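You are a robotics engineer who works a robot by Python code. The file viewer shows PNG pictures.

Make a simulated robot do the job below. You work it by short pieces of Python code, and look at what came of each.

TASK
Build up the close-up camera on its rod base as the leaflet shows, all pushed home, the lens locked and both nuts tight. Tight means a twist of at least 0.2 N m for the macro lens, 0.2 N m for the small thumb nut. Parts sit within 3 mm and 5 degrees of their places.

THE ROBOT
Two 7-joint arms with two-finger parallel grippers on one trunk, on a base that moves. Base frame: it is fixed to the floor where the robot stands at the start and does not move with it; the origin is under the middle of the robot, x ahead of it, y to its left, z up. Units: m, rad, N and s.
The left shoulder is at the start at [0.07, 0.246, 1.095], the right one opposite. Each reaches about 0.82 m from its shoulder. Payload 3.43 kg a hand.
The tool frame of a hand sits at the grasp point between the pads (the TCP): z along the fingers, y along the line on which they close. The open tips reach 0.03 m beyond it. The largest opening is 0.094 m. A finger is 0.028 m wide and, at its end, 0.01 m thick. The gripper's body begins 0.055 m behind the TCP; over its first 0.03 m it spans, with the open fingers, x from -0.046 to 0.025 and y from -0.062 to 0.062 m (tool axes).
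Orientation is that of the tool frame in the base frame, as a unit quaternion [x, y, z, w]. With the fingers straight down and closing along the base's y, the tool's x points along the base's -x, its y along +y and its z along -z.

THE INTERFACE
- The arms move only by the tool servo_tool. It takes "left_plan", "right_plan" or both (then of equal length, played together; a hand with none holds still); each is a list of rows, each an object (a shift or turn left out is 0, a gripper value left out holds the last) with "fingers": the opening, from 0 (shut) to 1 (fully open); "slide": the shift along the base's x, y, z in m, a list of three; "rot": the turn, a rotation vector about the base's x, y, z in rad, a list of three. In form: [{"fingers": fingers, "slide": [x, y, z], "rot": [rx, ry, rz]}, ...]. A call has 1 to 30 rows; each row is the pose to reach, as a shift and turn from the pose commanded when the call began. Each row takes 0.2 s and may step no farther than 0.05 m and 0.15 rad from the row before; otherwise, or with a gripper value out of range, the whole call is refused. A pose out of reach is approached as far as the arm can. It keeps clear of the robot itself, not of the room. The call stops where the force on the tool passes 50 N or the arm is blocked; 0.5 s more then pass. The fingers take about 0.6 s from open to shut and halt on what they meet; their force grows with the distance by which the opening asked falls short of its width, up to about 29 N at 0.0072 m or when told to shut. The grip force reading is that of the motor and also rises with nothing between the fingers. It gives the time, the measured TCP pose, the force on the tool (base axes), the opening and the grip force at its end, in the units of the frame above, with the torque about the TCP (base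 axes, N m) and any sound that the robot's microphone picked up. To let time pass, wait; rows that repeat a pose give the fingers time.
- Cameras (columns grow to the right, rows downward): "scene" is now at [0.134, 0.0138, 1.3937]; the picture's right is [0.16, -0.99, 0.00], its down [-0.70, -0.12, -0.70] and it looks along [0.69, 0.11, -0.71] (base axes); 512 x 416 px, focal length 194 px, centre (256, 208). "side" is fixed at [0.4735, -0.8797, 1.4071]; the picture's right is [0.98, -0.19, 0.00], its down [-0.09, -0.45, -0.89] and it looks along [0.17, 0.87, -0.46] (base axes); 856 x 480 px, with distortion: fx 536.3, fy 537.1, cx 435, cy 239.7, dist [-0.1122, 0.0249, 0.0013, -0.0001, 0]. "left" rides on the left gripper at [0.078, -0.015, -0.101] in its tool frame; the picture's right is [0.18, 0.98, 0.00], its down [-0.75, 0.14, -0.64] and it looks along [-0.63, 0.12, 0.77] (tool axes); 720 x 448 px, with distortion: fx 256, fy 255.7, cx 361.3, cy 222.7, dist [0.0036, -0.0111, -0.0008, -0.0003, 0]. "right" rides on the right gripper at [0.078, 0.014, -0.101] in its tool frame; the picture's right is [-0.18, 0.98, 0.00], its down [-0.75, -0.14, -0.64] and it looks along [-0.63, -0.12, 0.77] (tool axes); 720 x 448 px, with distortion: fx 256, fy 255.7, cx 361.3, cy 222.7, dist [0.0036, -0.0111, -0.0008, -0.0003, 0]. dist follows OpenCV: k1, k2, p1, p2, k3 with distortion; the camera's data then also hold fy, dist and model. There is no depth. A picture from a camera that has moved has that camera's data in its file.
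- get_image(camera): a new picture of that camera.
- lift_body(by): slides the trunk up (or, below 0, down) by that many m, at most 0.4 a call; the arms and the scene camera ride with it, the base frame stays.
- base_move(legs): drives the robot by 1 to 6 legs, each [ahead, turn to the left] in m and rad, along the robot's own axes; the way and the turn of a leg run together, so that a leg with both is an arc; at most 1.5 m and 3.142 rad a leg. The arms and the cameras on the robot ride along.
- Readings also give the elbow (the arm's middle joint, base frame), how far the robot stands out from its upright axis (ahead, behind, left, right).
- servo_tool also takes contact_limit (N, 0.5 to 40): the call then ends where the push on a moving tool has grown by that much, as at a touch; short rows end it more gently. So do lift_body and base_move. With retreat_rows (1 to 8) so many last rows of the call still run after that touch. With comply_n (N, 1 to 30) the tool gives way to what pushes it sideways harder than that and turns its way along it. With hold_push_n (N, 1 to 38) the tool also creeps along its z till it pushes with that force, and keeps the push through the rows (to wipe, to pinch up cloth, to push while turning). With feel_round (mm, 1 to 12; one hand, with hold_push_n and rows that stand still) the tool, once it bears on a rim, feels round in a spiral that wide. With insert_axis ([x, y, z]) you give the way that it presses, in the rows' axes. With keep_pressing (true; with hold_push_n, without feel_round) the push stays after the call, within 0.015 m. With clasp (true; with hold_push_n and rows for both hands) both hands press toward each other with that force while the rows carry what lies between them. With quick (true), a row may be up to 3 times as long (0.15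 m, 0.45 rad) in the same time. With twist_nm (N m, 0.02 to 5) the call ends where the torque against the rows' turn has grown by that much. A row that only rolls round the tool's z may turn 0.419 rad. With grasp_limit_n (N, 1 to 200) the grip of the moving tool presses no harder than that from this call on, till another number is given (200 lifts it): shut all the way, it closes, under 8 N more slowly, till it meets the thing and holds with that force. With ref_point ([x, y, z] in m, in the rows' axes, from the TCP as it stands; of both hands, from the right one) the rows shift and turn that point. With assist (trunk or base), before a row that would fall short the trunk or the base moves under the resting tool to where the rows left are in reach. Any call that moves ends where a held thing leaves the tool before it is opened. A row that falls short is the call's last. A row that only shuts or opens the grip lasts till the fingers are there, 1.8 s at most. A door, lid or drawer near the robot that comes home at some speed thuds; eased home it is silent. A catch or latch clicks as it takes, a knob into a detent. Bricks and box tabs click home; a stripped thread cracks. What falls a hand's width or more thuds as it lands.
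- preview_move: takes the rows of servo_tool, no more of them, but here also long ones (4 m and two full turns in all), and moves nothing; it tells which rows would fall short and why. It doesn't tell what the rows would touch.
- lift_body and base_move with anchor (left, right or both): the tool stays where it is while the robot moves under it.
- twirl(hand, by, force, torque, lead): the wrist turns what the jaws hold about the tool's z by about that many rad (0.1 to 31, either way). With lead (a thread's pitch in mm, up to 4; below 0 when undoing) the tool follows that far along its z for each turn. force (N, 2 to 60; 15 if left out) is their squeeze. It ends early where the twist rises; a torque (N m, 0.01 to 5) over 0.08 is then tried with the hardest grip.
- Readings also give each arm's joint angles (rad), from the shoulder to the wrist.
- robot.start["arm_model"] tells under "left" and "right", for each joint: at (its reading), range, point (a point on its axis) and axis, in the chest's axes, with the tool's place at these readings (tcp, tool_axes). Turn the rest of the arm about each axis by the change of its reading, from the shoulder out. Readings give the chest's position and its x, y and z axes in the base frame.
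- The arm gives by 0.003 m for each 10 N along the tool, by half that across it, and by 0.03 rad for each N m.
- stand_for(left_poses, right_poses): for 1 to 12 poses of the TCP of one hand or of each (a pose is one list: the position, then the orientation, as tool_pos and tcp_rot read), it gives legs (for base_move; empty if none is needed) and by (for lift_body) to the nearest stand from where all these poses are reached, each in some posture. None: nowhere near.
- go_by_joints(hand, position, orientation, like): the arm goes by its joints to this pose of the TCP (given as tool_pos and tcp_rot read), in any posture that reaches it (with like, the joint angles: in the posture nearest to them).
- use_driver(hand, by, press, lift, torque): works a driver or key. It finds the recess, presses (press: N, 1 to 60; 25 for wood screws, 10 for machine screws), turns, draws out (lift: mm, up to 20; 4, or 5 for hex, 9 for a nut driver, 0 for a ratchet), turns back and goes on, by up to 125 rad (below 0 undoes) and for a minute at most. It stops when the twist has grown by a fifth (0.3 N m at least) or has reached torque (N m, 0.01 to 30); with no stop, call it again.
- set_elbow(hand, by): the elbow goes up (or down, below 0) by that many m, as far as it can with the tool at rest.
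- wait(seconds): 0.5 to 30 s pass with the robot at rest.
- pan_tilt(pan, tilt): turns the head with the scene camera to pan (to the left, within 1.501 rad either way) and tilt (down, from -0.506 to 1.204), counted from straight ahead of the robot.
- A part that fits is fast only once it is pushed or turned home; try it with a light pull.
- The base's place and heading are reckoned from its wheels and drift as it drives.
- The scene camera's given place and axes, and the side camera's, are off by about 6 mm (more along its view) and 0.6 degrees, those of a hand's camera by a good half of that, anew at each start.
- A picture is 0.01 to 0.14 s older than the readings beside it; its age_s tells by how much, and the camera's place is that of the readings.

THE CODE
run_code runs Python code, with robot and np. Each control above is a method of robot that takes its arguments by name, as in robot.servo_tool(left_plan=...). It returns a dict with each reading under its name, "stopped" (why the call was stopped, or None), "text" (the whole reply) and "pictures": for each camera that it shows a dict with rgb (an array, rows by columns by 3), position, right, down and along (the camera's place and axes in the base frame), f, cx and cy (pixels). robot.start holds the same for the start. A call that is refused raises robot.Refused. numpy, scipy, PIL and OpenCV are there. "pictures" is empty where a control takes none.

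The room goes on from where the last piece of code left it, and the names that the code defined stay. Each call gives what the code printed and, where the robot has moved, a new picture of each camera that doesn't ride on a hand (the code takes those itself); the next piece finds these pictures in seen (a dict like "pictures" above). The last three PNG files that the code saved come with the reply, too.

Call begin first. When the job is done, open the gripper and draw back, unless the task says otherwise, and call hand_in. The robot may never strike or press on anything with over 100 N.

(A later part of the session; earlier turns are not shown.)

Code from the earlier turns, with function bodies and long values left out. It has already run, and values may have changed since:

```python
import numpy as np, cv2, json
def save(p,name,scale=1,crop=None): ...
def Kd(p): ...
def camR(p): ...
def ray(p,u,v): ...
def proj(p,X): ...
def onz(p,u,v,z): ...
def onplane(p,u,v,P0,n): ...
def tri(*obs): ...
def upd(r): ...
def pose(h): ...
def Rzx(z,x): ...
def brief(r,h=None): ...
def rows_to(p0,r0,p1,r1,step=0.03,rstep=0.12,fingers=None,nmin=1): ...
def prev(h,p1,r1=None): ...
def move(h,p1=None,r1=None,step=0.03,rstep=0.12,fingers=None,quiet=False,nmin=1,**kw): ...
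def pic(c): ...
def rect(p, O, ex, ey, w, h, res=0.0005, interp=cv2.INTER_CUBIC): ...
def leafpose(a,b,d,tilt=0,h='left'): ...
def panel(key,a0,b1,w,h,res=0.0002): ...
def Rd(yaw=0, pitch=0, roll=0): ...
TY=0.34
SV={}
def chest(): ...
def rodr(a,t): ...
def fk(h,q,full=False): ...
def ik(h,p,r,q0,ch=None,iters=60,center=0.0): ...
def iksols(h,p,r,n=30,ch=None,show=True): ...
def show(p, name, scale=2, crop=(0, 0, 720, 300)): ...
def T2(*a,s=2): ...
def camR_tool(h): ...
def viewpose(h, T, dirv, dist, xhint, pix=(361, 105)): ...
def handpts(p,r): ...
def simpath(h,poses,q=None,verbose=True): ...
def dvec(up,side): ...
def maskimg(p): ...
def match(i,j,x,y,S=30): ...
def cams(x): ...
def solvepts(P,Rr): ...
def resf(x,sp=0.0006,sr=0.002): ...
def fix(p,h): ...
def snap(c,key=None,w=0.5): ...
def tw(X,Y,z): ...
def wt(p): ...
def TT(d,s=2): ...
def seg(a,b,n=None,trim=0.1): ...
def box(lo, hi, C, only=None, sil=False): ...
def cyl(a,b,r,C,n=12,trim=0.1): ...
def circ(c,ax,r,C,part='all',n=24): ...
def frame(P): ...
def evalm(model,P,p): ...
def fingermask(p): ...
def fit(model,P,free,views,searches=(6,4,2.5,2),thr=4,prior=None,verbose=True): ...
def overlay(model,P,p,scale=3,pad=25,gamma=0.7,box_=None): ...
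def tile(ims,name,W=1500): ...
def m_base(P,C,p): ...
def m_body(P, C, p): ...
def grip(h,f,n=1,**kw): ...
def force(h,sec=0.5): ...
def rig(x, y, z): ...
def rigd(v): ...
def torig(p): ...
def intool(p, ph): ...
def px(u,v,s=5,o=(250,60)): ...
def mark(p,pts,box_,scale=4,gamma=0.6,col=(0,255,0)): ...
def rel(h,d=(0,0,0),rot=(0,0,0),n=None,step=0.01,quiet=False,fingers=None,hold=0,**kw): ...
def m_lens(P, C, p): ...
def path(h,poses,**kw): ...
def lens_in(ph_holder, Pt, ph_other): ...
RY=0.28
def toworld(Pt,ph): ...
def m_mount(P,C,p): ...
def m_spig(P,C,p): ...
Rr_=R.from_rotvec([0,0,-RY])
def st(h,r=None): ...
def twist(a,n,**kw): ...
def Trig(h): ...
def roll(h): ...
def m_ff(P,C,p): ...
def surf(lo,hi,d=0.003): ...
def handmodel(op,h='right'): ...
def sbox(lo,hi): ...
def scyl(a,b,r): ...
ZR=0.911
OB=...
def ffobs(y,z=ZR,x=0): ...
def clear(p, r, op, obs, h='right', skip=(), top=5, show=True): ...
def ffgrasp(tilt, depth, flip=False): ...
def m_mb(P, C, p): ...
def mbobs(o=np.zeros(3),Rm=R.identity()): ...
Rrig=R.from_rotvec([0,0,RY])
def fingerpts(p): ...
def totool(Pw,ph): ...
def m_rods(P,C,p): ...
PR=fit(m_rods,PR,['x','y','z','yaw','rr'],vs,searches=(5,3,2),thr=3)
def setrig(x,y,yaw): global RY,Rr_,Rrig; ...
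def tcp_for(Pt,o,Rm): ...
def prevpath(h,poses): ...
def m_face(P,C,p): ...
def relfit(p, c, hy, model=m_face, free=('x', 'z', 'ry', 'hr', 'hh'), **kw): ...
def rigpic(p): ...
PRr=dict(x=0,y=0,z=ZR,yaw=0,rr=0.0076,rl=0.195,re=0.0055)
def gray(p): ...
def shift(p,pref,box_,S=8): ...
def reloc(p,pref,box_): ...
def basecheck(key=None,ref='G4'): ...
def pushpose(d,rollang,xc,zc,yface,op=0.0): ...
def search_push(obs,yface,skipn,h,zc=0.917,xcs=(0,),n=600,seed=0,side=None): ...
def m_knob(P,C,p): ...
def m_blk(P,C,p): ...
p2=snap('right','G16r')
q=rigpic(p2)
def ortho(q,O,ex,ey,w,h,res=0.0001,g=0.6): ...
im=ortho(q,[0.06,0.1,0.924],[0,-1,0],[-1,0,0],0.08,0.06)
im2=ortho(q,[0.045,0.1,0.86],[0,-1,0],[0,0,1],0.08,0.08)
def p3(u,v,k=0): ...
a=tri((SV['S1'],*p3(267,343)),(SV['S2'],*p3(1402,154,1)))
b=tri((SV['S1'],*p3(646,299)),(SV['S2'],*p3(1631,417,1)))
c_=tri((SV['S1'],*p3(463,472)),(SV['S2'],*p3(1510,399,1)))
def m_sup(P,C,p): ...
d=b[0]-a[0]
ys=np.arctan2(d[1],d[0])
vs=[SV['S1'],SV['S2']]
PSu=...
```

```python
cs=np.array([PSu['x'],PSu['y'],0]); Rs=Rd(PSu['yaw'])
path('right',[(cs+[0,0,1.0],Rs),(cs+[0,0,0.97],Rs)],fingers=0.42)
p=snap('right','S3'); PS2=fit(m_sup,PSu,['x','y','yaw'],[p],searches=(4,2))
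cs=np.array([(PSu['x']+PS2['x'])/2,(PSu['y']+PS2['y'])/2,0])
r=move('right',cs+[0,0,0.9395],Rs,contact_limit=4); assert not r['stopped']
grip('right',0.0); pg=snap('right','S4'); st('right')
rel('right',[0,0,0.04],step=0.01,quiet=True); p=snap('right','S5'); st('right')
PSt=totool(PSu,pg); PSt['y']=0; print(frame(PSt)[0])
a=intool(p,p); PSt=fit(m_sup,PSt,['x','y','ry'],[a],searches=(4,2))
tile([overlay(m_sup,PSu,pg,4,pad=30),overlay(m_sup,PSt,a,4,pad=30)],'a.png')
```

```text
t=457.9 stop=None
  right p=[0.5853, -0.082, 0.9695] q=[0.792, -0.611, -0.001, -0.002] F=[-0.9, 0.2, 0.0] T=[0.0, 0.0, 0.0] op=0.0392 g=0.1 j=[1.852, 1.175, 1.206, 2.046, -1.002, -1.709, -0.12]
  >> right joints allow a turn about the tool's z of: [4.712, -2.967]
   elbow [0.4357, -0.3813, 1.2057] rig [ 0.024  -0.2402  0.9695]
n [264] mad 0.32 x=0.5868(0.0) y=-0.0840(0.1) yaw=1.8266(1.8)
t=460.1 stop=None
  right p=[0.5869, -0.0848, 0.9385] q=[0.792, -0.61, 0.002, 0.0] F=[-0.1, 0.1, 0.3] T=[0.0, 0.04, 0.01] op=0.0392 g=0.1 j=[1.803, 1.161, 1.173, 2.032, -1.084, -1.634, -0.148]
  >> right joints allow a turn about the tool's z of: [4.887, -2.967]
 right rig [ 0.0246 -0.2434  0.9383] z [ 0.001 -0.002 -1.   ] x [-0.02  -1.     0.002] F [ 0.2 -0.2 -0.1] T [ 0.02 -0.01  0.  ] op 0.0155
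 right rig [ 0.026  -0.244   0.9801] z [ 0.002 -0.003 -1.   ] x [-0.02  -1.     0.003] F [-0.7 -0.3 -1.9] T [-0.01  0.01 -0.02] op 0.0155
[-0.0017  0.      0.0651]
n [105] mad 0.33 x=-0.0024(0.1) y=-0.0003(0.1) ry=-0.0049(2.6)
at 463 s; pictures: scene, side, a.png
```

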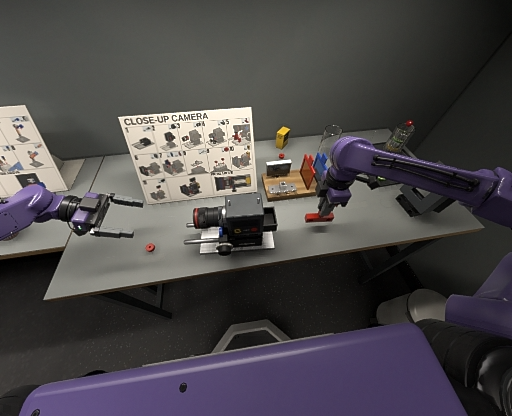

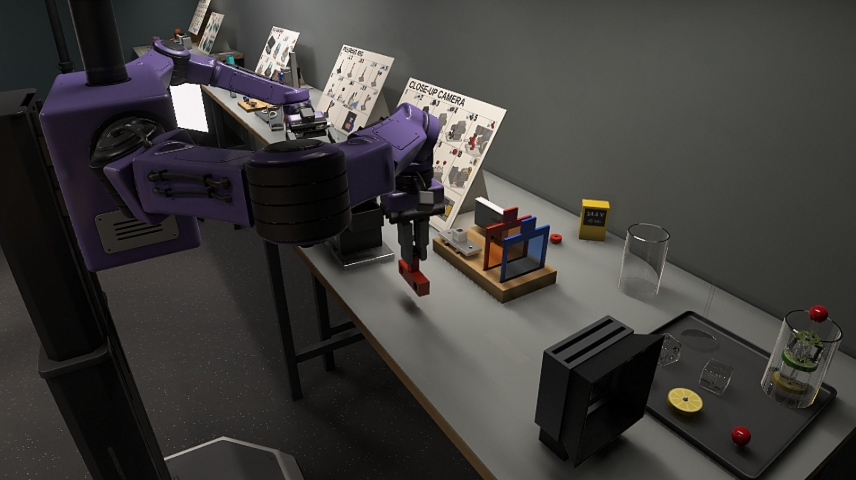

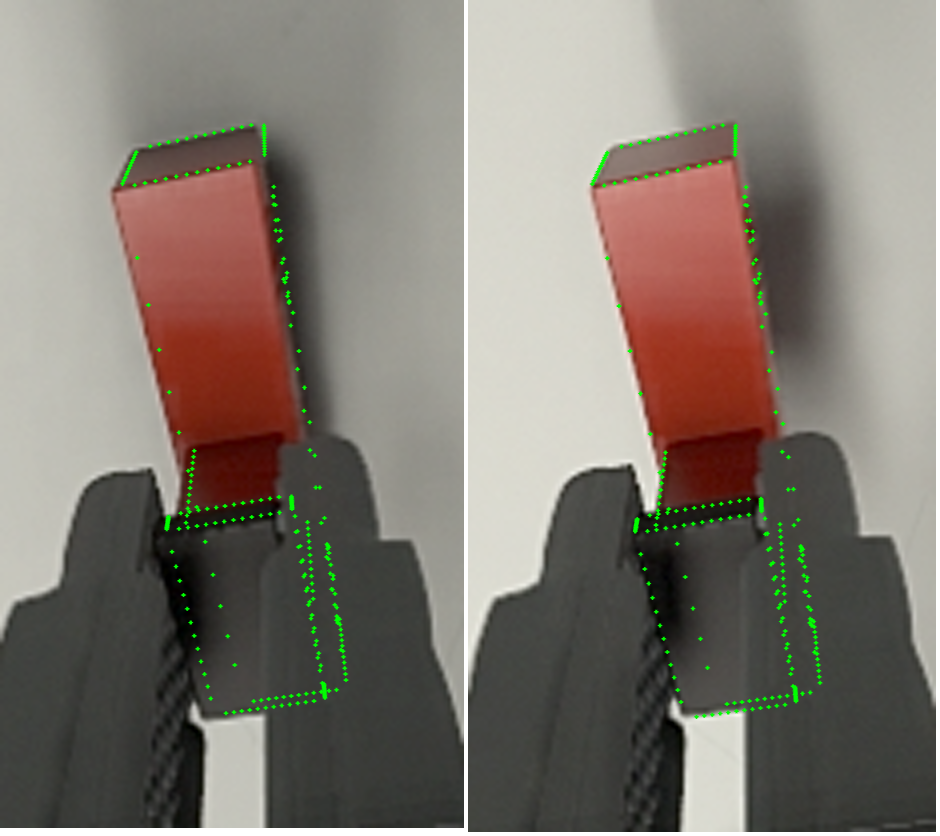

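```python
pA,rA=tcp_for(PSt,rig(0,0.218,ZR),Rrig); print(torig(pA),(Rr_*rA).as_matrix().round(3))
p_,r_=pose('right')
PS=[(p_+[0,0,0.17],r_),(rig(0.0,-0.1,1.18),Rd(RY+0.6)),(rig(0.0,0.05,1.18),rA),(rig(-0.01,0.218,1.12),rA),(pA+[0,0,0.03],rA),(pA,rA)]
t=prevpath('right',PS)
if 'every row' in t:
    path('right',PS[:3]); path('right',PS[3:],step=0.02)
    p=snap('left','S6'); pr_=snap('right','S6r',w=0)
    Q=toworld(PSt,pr_); c=torig(frame(Q)[0]); print(c)
    q=reloc(p,SV['G4'],(390,140,460,190))
    P_,q_=relfit(q,c,0.01,free=('x','z','ry'),hr=0.0078,hh=0.013)
    tile([overlay(m_face,P_,q_,8,gamma=0.6,pad=12),overlay(m_rods,PR,pr_,3,gamma=0.6,box_=(150,0,480,250))],'a.png',2100)
```

```text
[-0.002   0.2184  0.9761] [[-1.     0.001 -0.007]
 [ 0.001  1.    -0.002]
 [ 0.007 -0.002 -1.   ]]
every row is in reach
t=468.7 stop=None
  right p=[0.4809, 0.1918, 1.1809] q=[-0.141, 0.99, -0.001, -0.001] F=[-0.1, 0.2, -0.6] T=[0.01, 0.01, 0.04] op=0.0155 g=28.7 j=[2.463, 0.152, 1.093, 1.518, -0.141, -1.716, 1.651]
  >> right joints allow a turn about the tool's z of: [1.92, -5.76]
   elbow [0.4093, -0.1384, 1.3942] rig [-0.0013  0.0518  1.1809]
t=475.5 stop=None
  right p=[0.4361, 0.3509, 0.9745] q=[-0.139, 0.99, -0.001, -0.003] F=[0.1, 0.4, -1.3] T=[0.0, -0.01, 0.01] op=0.0155 g=28.7 j=[1.798, -0.358, 1.232, 1.002, -0.667, -1.616, 1.813]
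  >> right joints allow a turn about the tool's z of: [0.698, -5.061]
   elbow [0.425, 0.0231, 1.2298] rig [-0.0007  0.2171  0.9745]
[0.0011 0.2166 0.9094]
shift [-0.07 -0.21] 0.997
n [94] mad 0.25 x=-0.0003(0.1) z=0.9092(0.1) ry=0.0060(3.0)
at 476 s; pictures: scene, side, a.png
```

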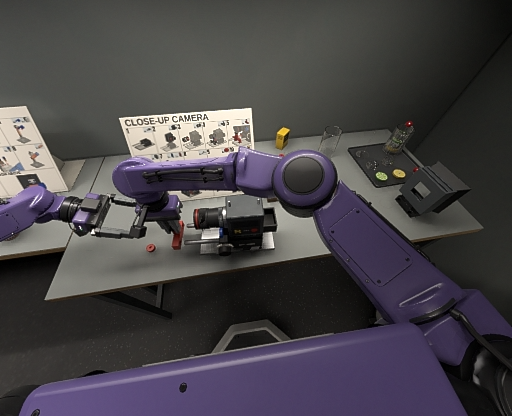

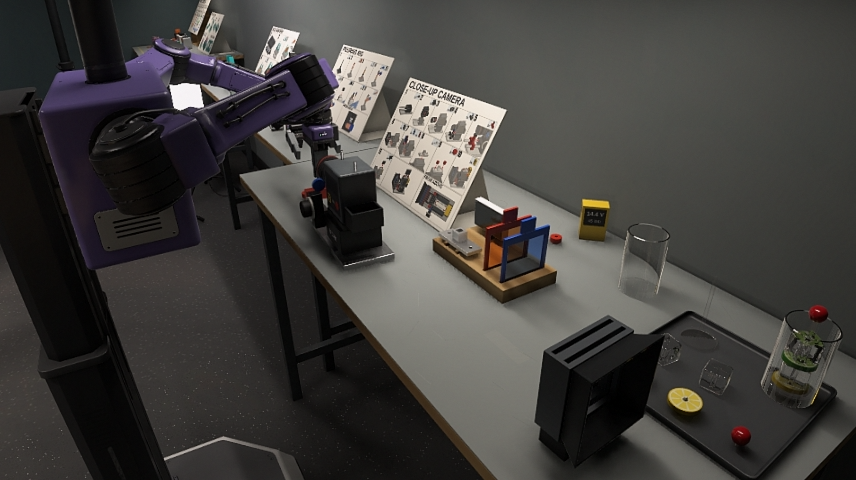

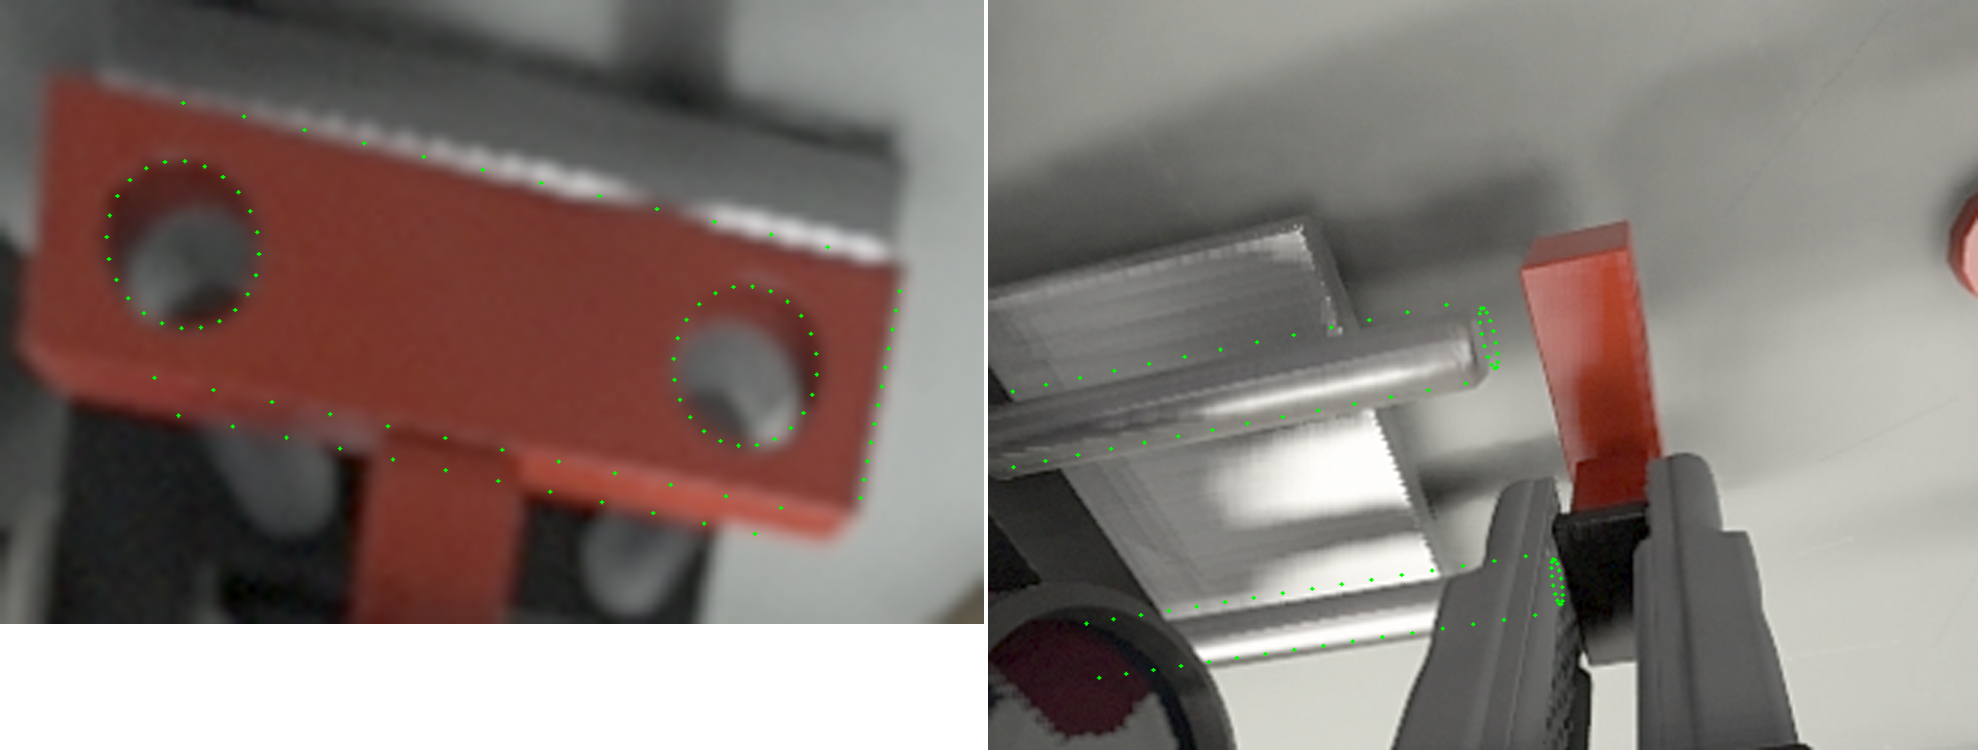

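```python
rel('right',rigd([0.0003,-0.006,0.0009]),n=2,quiet=True)
r=rel('right',rigd([0,-0.037,0]),step=0.0015,contact_limit=6); upd(robot.wait(seconds=0.5)); st('right')
p=basecheck('S7'); pr_=snap('right','S7r',w=0)
tile([mark(p,[],(260,20,460,200),5,0.5),mark(pr_,[],(150,20,480,270),3,0.6)],'a.png',2000)
```

```text
t=482.3 stop=None
  right p=[0.448, 0.3087, 0.9759] q=[-0.139, 0.99, -0.001, -0.002] F=[0.7, 0.2, 1.0] T=[0.01, -0.02, -0.01] op=0.0155 g=29.1 j=[1.841, -0.185, 1.229, 1.244, -0.716, -1.555, 1.843]
  >> right joints allow a turn about the tool's z of: [1.396, -5.236]
   rig [-0.0008  0.1732  0.9759] Frig [0.7 0.  1. ]
 right rig [-0.0008  0.1732  0.9759] z [-0.004 -0.001 -1.   ] x [-1.    -0.001  0.004] F [0.2 0.6 1.5] T [-0.   -0.04  0.05] op 0.0155
   base shift px [-1.09 -0.8 ] 0.87
at 483 s; pictures: scene, side, a.png
```

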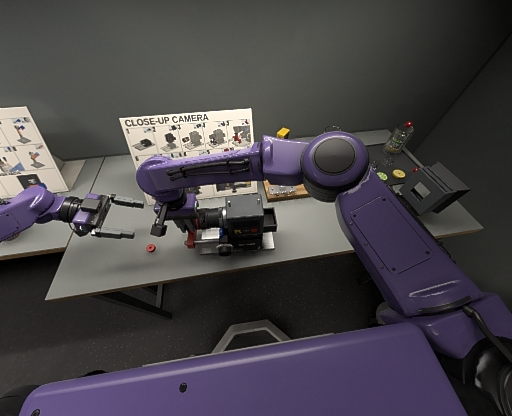

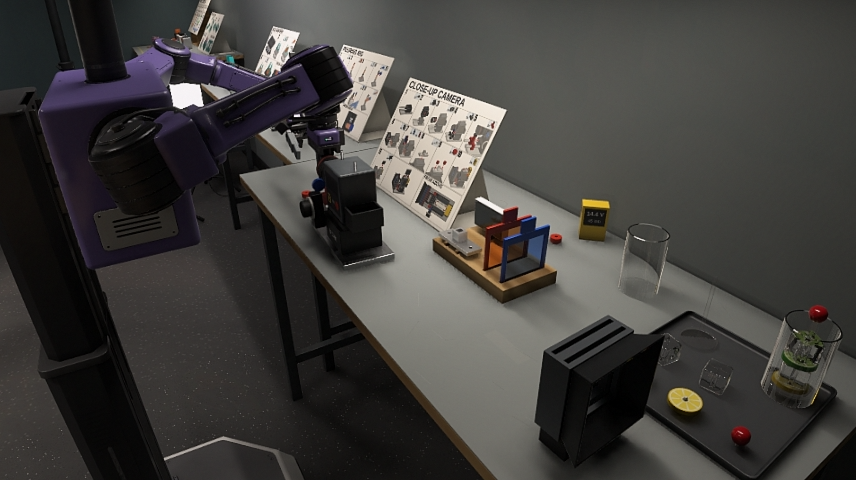

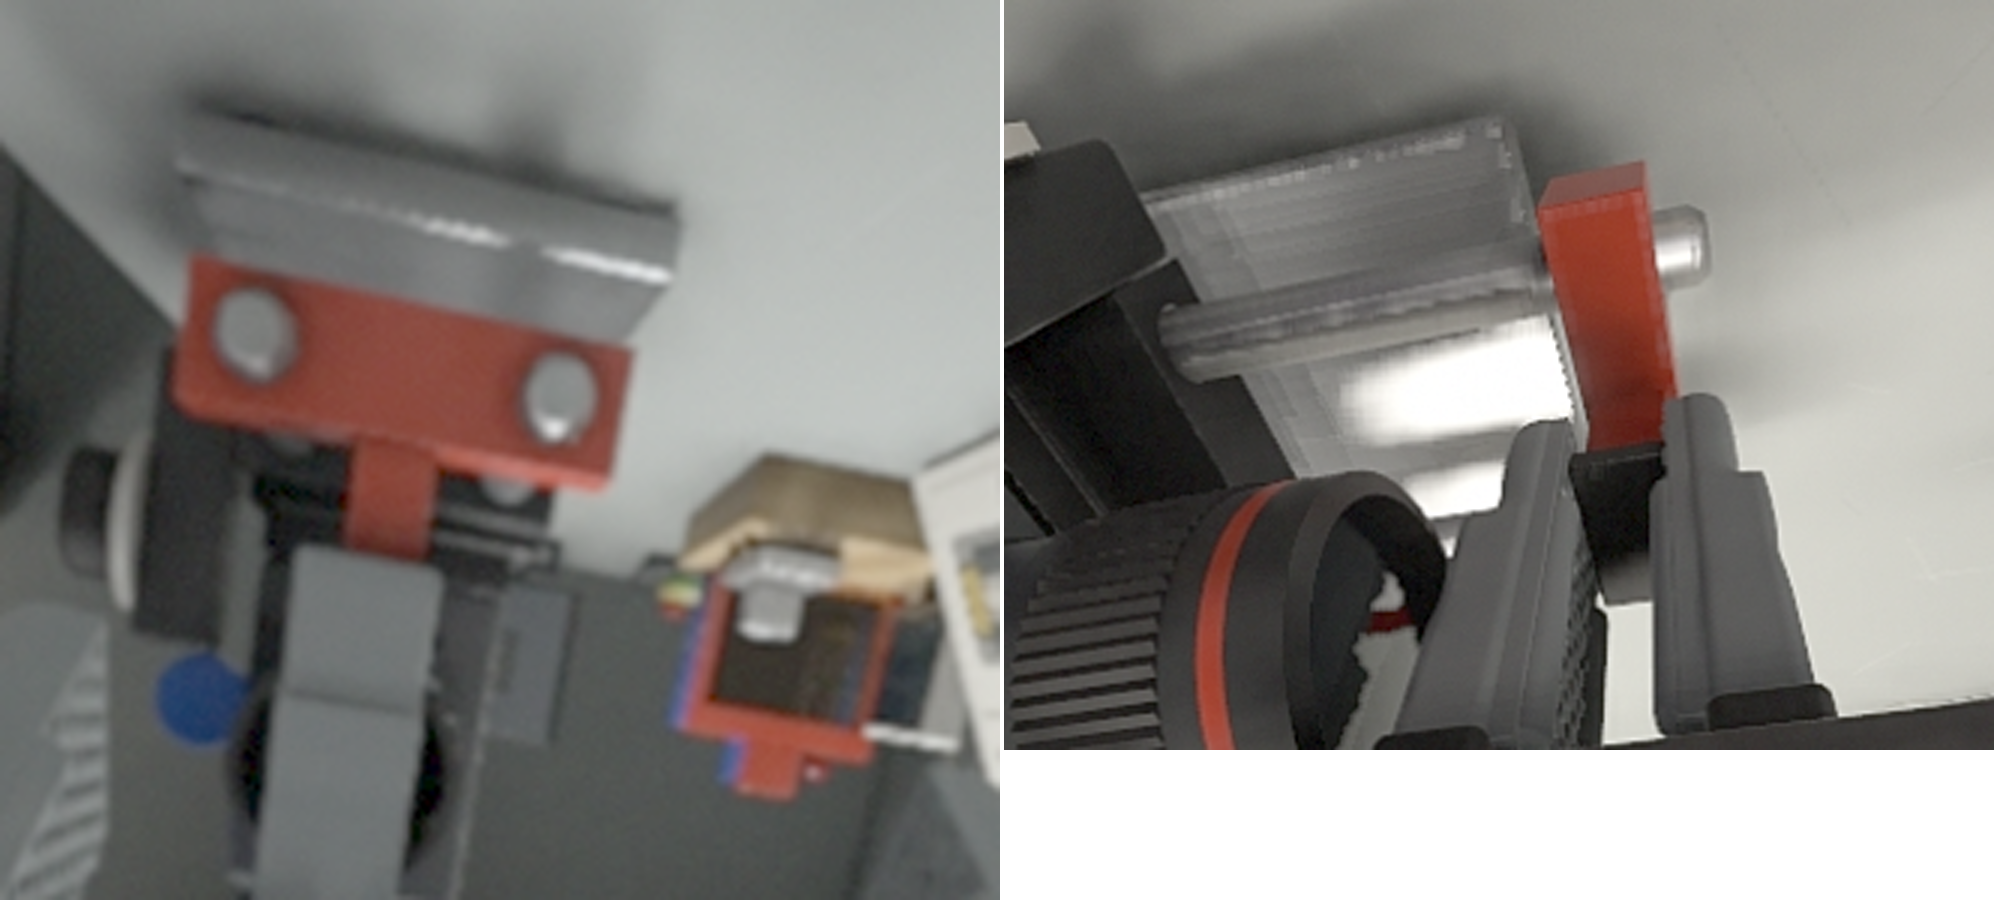

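```python
grip('right',0.023/0.094); rel('right',[0,0,0.03],n=6,quiet=True,contact_limit=4); 
path('right',[(rig(0,0.17,1.13),pose('right')[1]),(rig(0,0.06,1.15),Rd(RY+1.2)),(rig(0.0,0.06,1.15),Rd(RY+2.2)),(rig(0.02,0.085,1.13),Rd(RY+np.pi,0.1))],fingers=1.0)
pr_=snap('right','S8r')
def sh(f,dy): return lambda X:f(X-[0,dy,0])
OB0=dict(OB)
for k in('plate','block','body','pocket','studF','studB','mount','lens'): OB[k]=sh(OB0[k],0.0035)
def supobs(y):
    o=np.array([0,y,ZR]); return dict(subar=sbox(o+[-.045,-.01,-.013],o+[.045,.01,.013]),supost=sbox(o+[-.008,-.008,.013],o+[.008,.008,.049]),supad=sbox(o+[-.015,-.008,.049],o+[.015,.008,.053]))
for el in(0.4,0.5,0.6,0.7):
    for yf in(0.183,0.0985):
        p_,r_,e=pushpose([0,-np.cos(el),-np.sin(el)],0,0,0.914,yf)
        print(el,yf,p_,end=''); clear(p_,r_,0.0,{**OB,**ffobs(0.066),**supobs(yf-0.01)},'left',skip=[('finger','subar')],top=6)
show(pr_,'a.png',3,(130,0,600,290))
```

```text
t=493.9 stop=None
  right p=[0.4957, 0.2297, 1.1313] q=[0.989, 0.136, -0.05, 0.009] F=[0.5, 0.0, 0.4] T=[0.02, -0.03, -0.03] op=0.0937 g=0.2 j=[1.698, 0.086, 1.838, 1.323, -0.473, -2.436, -0.846]
  >> right joints allow a turn about the tool's z of: [4.887, -2.443]
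   elbow [0.4906, -0.0821, 1.2201] rig [0.0233 0.0842 1.1313]
0.4 0.183 [-0.      0.2161  0.9128]   fingerM/supost 10.0, fingerP/supost 10.0, fingerM/rodF 10.0, fingerP/rodN 10.0, fingerM/rodN 22.5, fingerP/rodF 22.5
0.4 0.0985 [-0.      0.1316  0.9128]   body/rodF -3.2, body/rodN -3.2, fingerM/rodF 6.5, fingerP/rodN 6.5, fingerM/supost 10.0, fingerP/supost 10.0
0.5 0.183 [0.     0.216  0.9161]   fingerM/supost 9.8, fingerP/supost 9.8, fingerM/rodF 10.3, fingerP/rodN 10.3, fingerM/rodN 22.5, fingerP/rodF 22.5
0.5 0.0985 [0.     0.1315 0.9161]   body/rodF -0.4, body/rodN -0.4, fingerM/rodF 6.5, fingerP/rodN 6.5, fingerM/supost 9.8, fingerP/supost 9.8
0.6 0.183 [0.     0.2157 0.9194]   fingerM/supost 9.4, fingerP/supost 9.4, fingerM/rodF 10.7, fingerP/rodN 10.7, fingerP/rodF 22.5, fingerM/rodN 22.5
0.6 0.0985 [0.     0.1312 0.9194]   body/rodF 3.0, body/rodN 3.0, fingerM/rodF 6.5, fingerP/rodN 6.5, fingerM/supost 9.4, fingerP/supost 9.4
0.7 0.183 [-0.      0.215   0.9226]   fingerM/supost 9.0, fingerP/supost 9.0, fingerM/rodF 11.2, fingerP/rodN 11.2, fingerM/rodN 22.5, fingerP/rodF 22.5
0.7 0.0985 [-0.      0.1305  0.9226]   fingerM/rodF 6.5, fingerP/rodN 6.5, cam/lens 8.2, body/rodF 8.4, body/rodN 8.4, fingerM/supost 9.0
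at 494 s; pictures: scene, side, a.png
```

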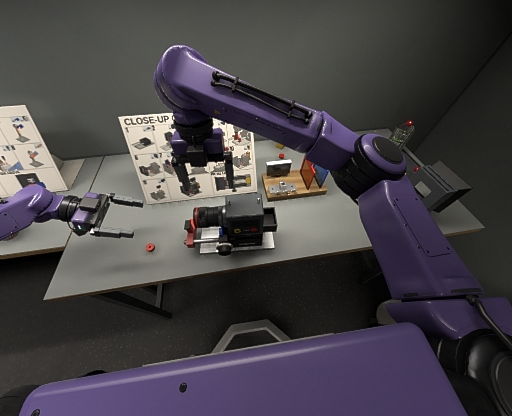

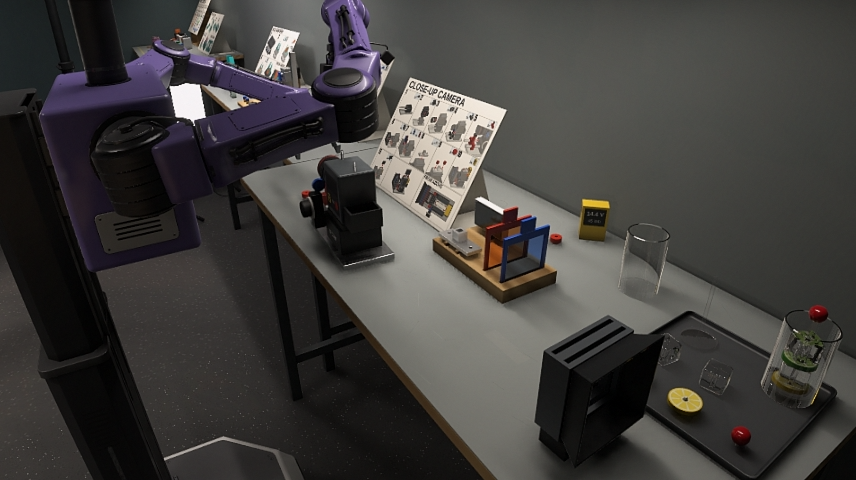

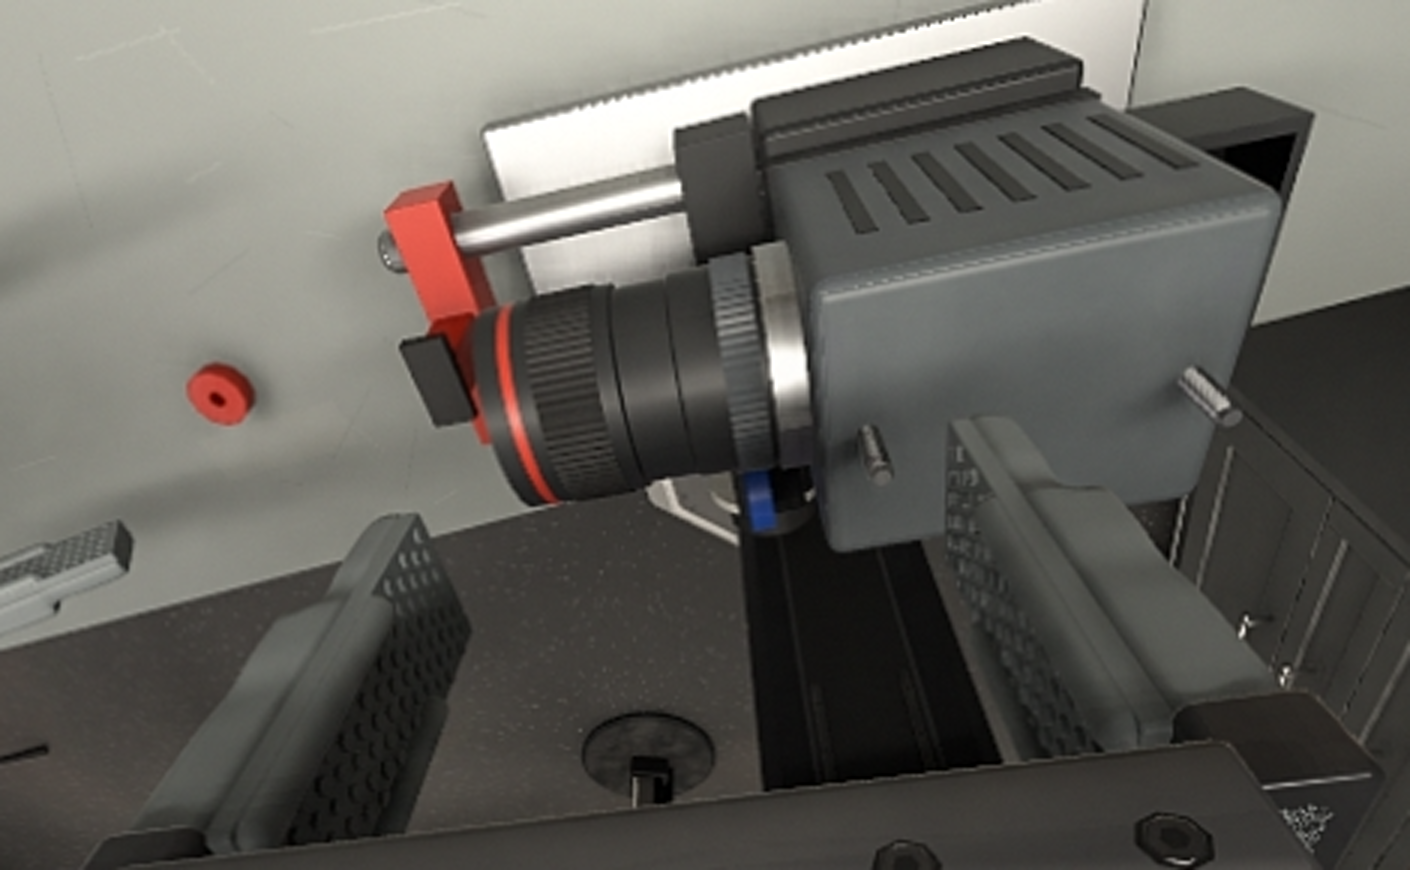

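```python
el=0.66
pP,rP,_=pushpose([0,-np.cos(el),-np.sin(el)],0,0,0.917,0.2); print(pP)
clear(pP+[0,0.0985-0.2,0],rP,0.005,{**OB,**ffobs(0.066),**supobs(0.0885)},'left',skip=[('finger','subar')],top=8)
dP=rigd([0,-np.cos(el),-np.sin(el)])
PS=[(rig(0.01,0.34,1.07),Rzx(dP,[0,0,-1])),(rig(0.0,0.33,1.07),Rzx(dP,rigd([-1,0,0]))),(rig(0.0,0.31,1.04),Rrig*rP),(rig(*(pP+[0,0.02,0.03])),Rrig*rP),(rig(*pP),Rrig*rP)]
t=prevpath('left',PS)
if 'every row' in t:
    path('left',PS[:3],fingers=0.0); path('left',PS[3:],step=0.015); st('left')
    pl=snap('left','S9'); pr_=snap('right','S9r',w=0)
    tile([mark(pl,[],(200,20,520,280),3,0.6),mark(pr_,[],(130,0,480,260),3,0.7)],'a.png',2100)
```

```text
[-0.      0.2323  0.9243]
   fingerM/rodF 4.0, fingerP/rodN 4.0, fingerM/supost 6.8, fingerP/supost 6.8, body/rodF 8.1, body/rodN 8.1, fingerM/lens 9.8, fingerP/lens 9.8
every row is in reach
t=502.0 stop=None
  left p=[0.4113, 0.4389, 1.041] q=[0.716, -0.543, 0.35, 0.265] F=[-0.1, -0.9, 0.3] T=[0.03, 0.01, 0.01] op=0.0 g=22.5 j=[2.684, 0.953, 0.063, 1.815, 0.332, -1.293, 1.597]
  >> left joints allow a turn about the tool's z of: [5.061, -1.745]
   elbow [0.0763, 0.5381, 1.3161] rig [-0.0004  0.3085  1.041 ]
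t=505.1 stop=None
  left p=[0.4317, 0.3651, 0.9244] q=[0.718, -0.54, 0.35, 0.264] F=[-0.2, 1.1, -0.3] T=[-0.01, 0.02, -0.02] op=0.0 g=22.4 j=[2.208, 0.885, 0.316, 1.85, 0.283, -0.892, 1.314]
  >> left joints allow a turn about the tool's z of: [4.887, -2.094]
   elbow [0.1492, 0.5434, 1.2714] rig [-0.001   0.2319  0.9244]
 left rig [-0.001   0.2319  0.9244] z [ 0.001 -0.788 -0.615] x [ 0.002 -0.615  0.788] F [ 0.1  1.1 -0.3] T [-0.    0.02 -0.02] op 0.0
at 506 s; pictures: scene, side
```

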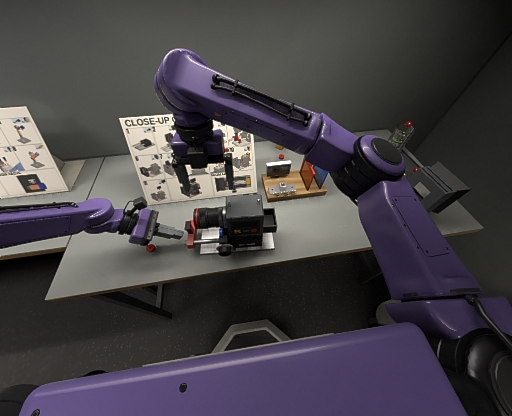

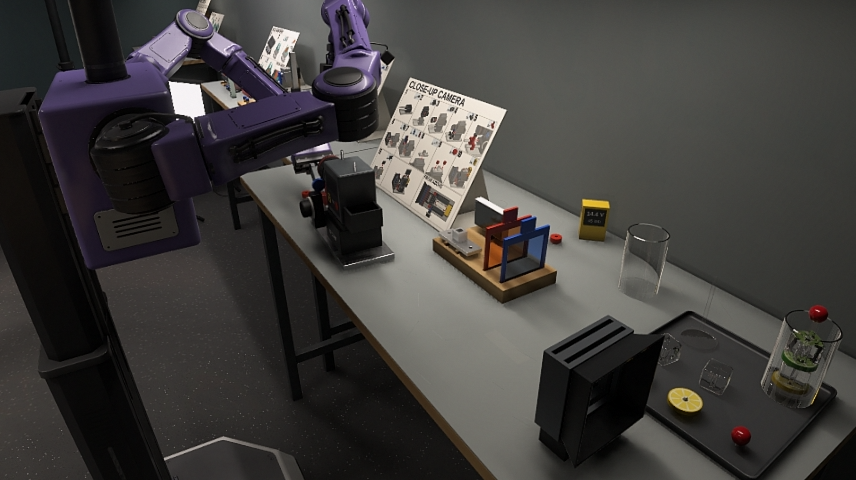

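```python
tile([mark(pl,[],(200,20,520,280),3,0.6),mark(pr_,[],(130,0,480,260),3,0.7)],'b.png',1500)
```

```text
at 506 s; pictures: b.png
```

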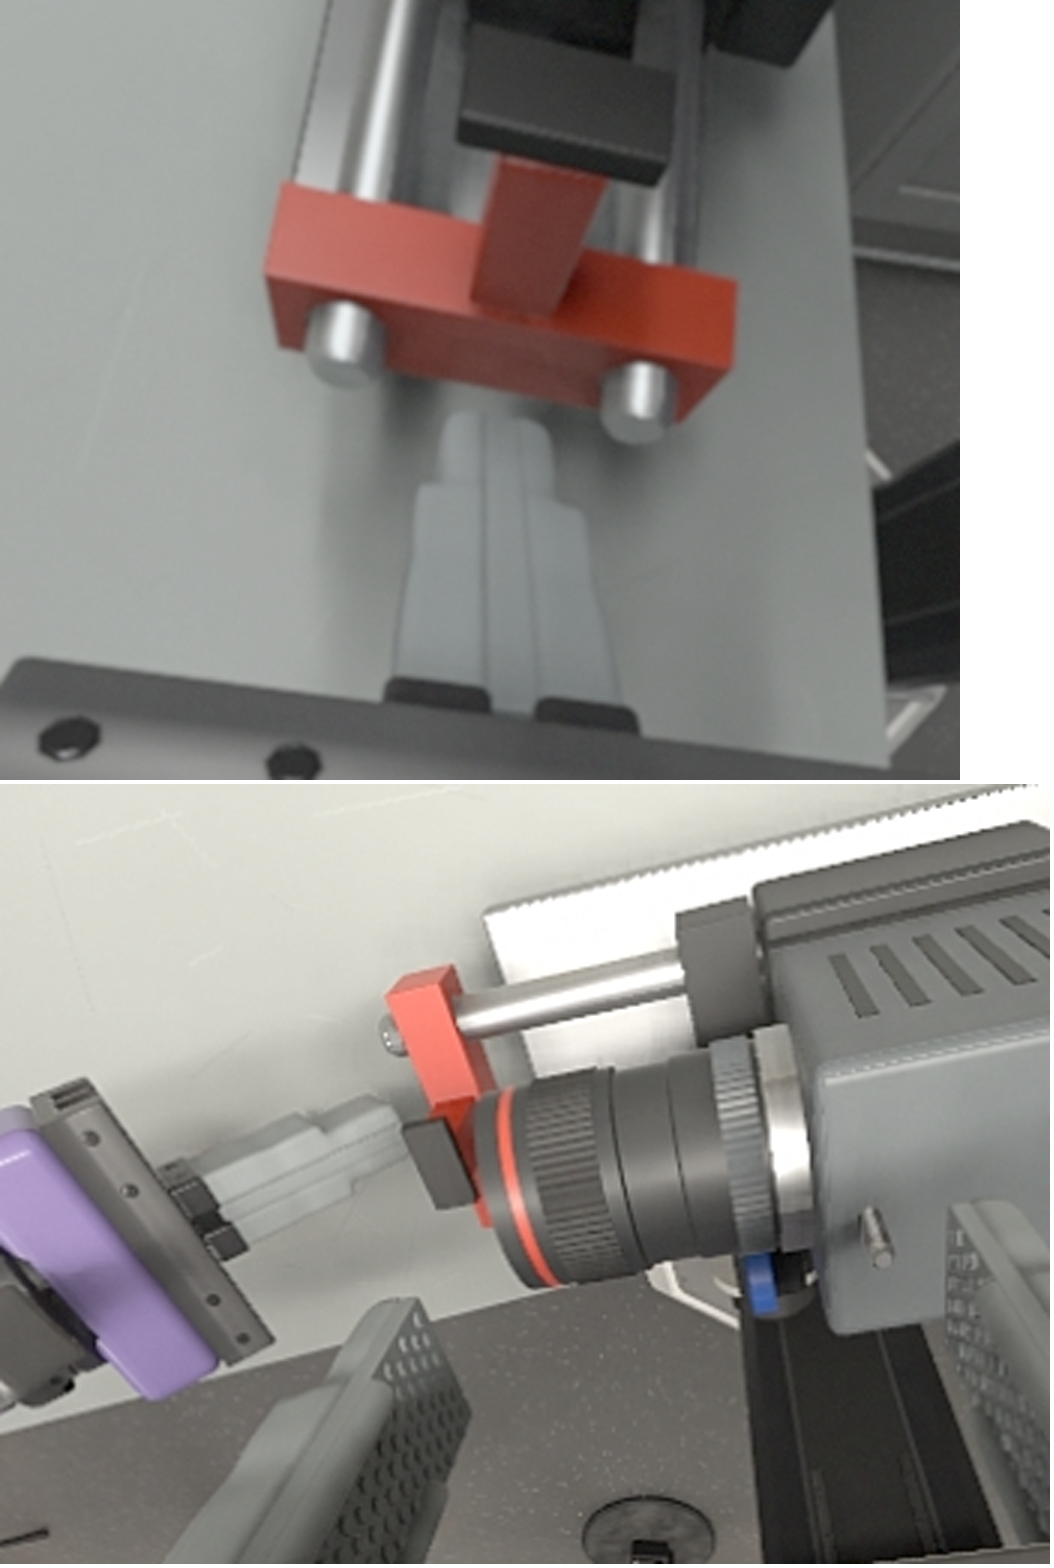

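```python
r=rel('left',rigd([0.0005,-0.056,0]),step=0.002,contact_limit=5); st('left')
pl=snap('left','S10'); pr_=snap('right','S10r',w=0)
tile([mark(pl,[],(200,20,520,280),2,0.6),mark(pr_,[],(130,0,480,260),2,0.7)],'a.png',1500)
```

```text
t=512.0 stop=None
  left p=[0.4483, 0.311, 0.9244] q=[0.718, -0.539, 0.351, 0.264] F=[-0.8, -0.1, 0.5] T=[-0.03, 0.0, 0.03] op=0.0 g=22.4 j=[2.15, 0.791, 0.408, 1.904, 0.311, -0.742, 1.293]
  >> left joints allow a turn about the tool's z of: [5.061, -2.094]
   rig [0.0001 0.1754 0.9244] Frig [-0.8  0.1  0.5]
 left rig [0.0001 0.1754 0.9244] z [ 0.003 -0.789 -0.614] x [ 0.003 -0.614  0.789] F [-0.8  0.1  0.5] T [-0.03  0.01  0.03] op 0.0
at 512 s; pictures: scene, side, a.png
```

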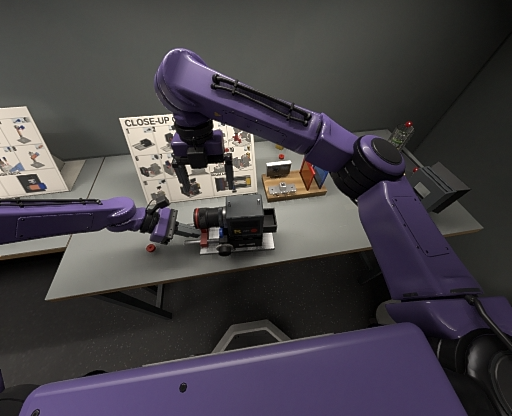

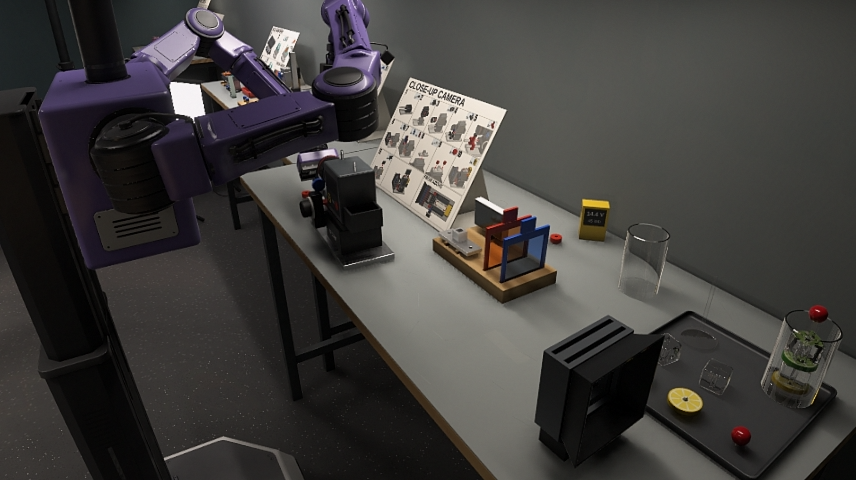

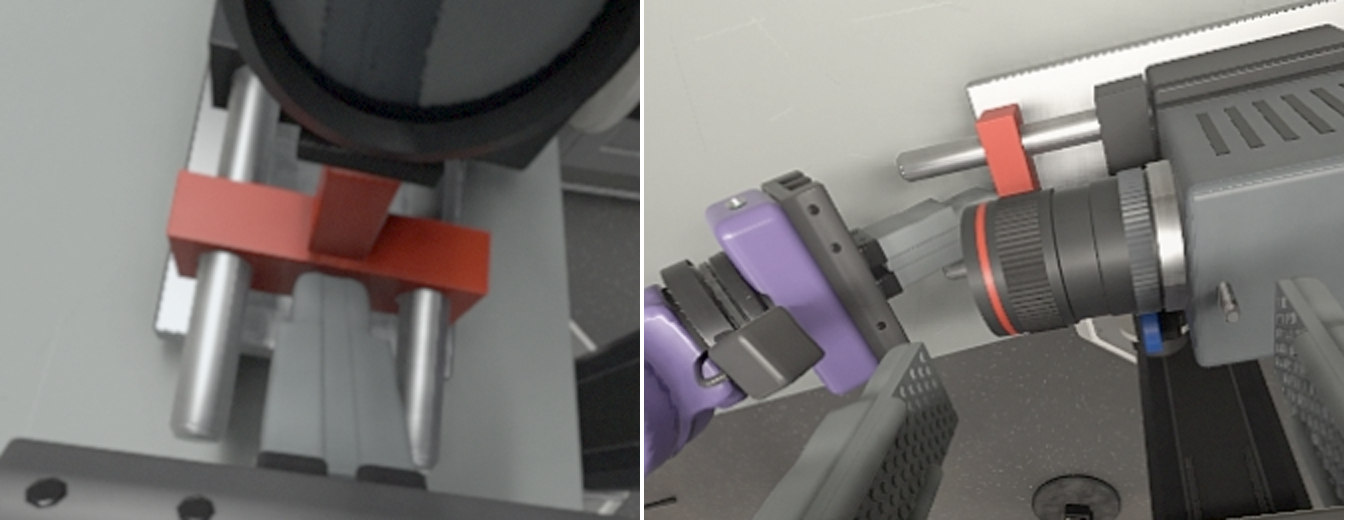

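```python
r=rel('left',rigd([0,-0.036,0]),step=0.002,contact_limit=5,quiet=True); st('left')
if not r['stopped']: r=rel('left',rigd([0,-0.017,0]),step=0.001,contact_limit=7)
upd(robot.wait(seconds=0.5)); st('left')
pl=snap('left','S11',w=0); pr_=snap('right','S11r',w=0)
def seam(pr_,name='b.png',y1=0.13,w=0.11):
    q=rigpic(pr_); im=ortho(q,[0.06,y1,0.924],[0,-1,0],[-1,0,0],w,0.06)
    for k in range(int(w*100)+1): cv2.line(im,(k*100,0),(k*100,15),(0,255,0),1); cv2.putText(im,'%d'%(round(y1*1000)-k*10),(k*100,30),0,0.4,(0,120,0))
    save(im,name)
tile([mark(pl,[],(200,20,520,280),2,0.6),mark(pr_,[],(130,0,480,260),2,0.7)],'a.png',1500); seam(pr_)
```

```text
left rig [0.0008 0.1386 0.924 ] z [ 0.003 -0.789 -0.614] x [ 0.003 -0.614  0.789] F [0.  0.5 0.3] T [-0.03  0.02 -0.02] op 0.0
t=519.4 stop=stopped in row 12 (left hand): the force on the tool changed by as much as was asked; the commanded pose now lies on the row's line, as far along as the tool got
  left p=[0.4603, 0.2708, 0.9224] q=[0.719, -0.54, 0.35, 0.263] F=[-1.0, 3.2, -1.0] T=[0.03, 0.01, 0.04] op=0.0 g=22.2 j=[2.1, 0.707, 0.485, 1.927, 0.339, -0.634, 1.279]
  >> left joints allow a turn about the tool's z of: [5.236, -2.094] | stopped in row 12 (left hand): the force on the tool changed by as much as was asked; the commanded pose now lies on the row's line, as far along as the tool got
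   rig [0.0006 0.1334 0.9224] Frig [-0.1  3.4 -1. ]
 left rig [0.0006 0.1334 0.9224] z [-0.    -0.789 -0.614] x [ 0.003 -0.614  0.789] F [-0.   2.2  0.2] T [ 0.04 -0.   -0.03] op 0.0
at 520 s; pictures: scene, side, a.png, b.png
```

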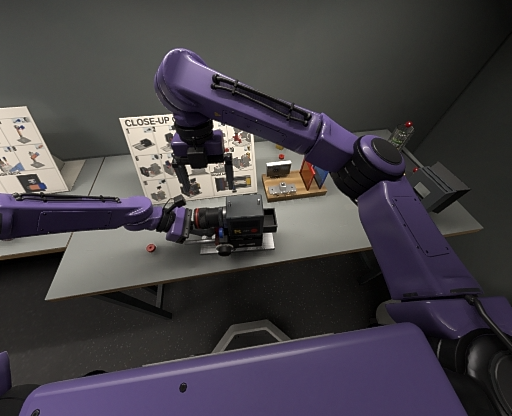

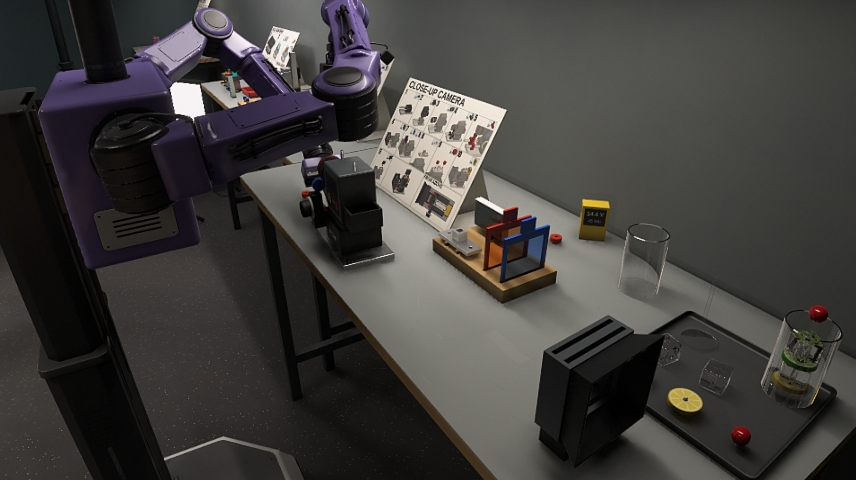

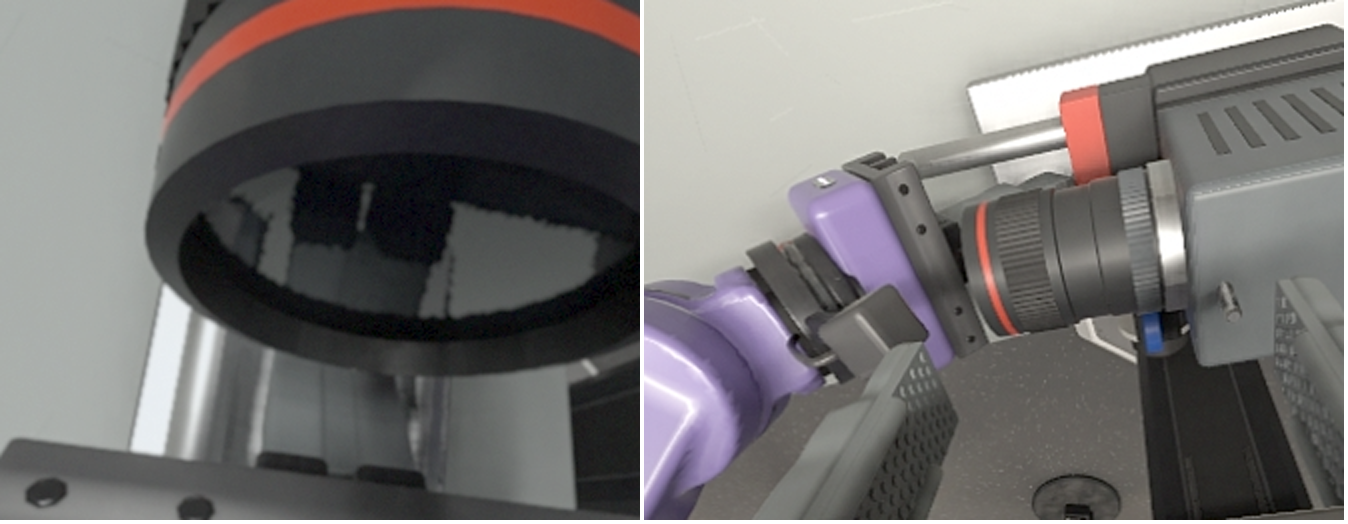

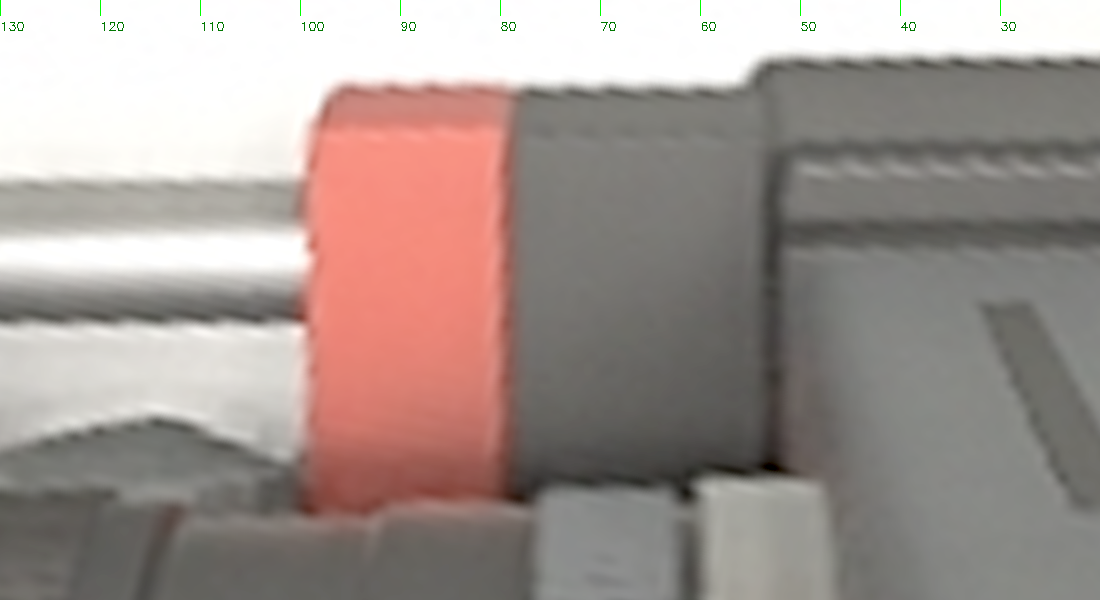

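```python
rel('left',rigd([0,0.06,0]),step=0.004,quiet=True,contact_limit=5); rel('left',rigd([0,0.04,0.005]),step=0.01,quiet=True)
pr_=snap('right','S12r'); seam(pr_,'b.png',0.2,0.16)
Rw=Rd(RY-np.pi/2,1.2)
PS=[(rig(0.0,0.31,1.04),Rrig*rP),(rig(0.0,0.33,1.07),Rzx(dP,rigd([-1,0,0]))),(rig(0.01,0.34,1.07),Rzx(dP,[0,0,-1])),(rig(0.015,0.35,1.02),Rw),(rig(0.015,0.35,0.972),Rw)]
path('left',PS,fingers=1.0)
p=snap('left','K1'); k1=rigpic(p); print(k1['position'])
PRr['y0']=0.105
PK1=fit(m_rods,PRr,['x','z'],[k1],searches=(4,3,2),thr=2)
tile([overlay(m_rods,PK1,k1,4,gamma=0.6,box_=(220,0,520,240))],'a.png')
```

```text
t=536.1 stop=None
  left p=[0.4148, 0.481, 0.9718] q=[0.497, 0.66, -0.343, 0.448] F=[-0.1, -0.3, -0.2] T=[0.02, 0.0, -0.04] op=0.094 g=0.0 j=[1.951, 1.21, 0.674, 1.484, 0.379, -1.562, -1.567]
  >> left joints allow a turn about the tool's z of: [1.571, -4.887]
   elbow [0.0849, 0.5684, 1.2016] rig [0.0145 0.348  0.9718]
[0.0002 0.4758 0.9391]
n [94] mad 0.30 x=0.0002(0.1) z=0.9093(0.1)
at 537 s; pictures: scene, side, b.png, a.png
```

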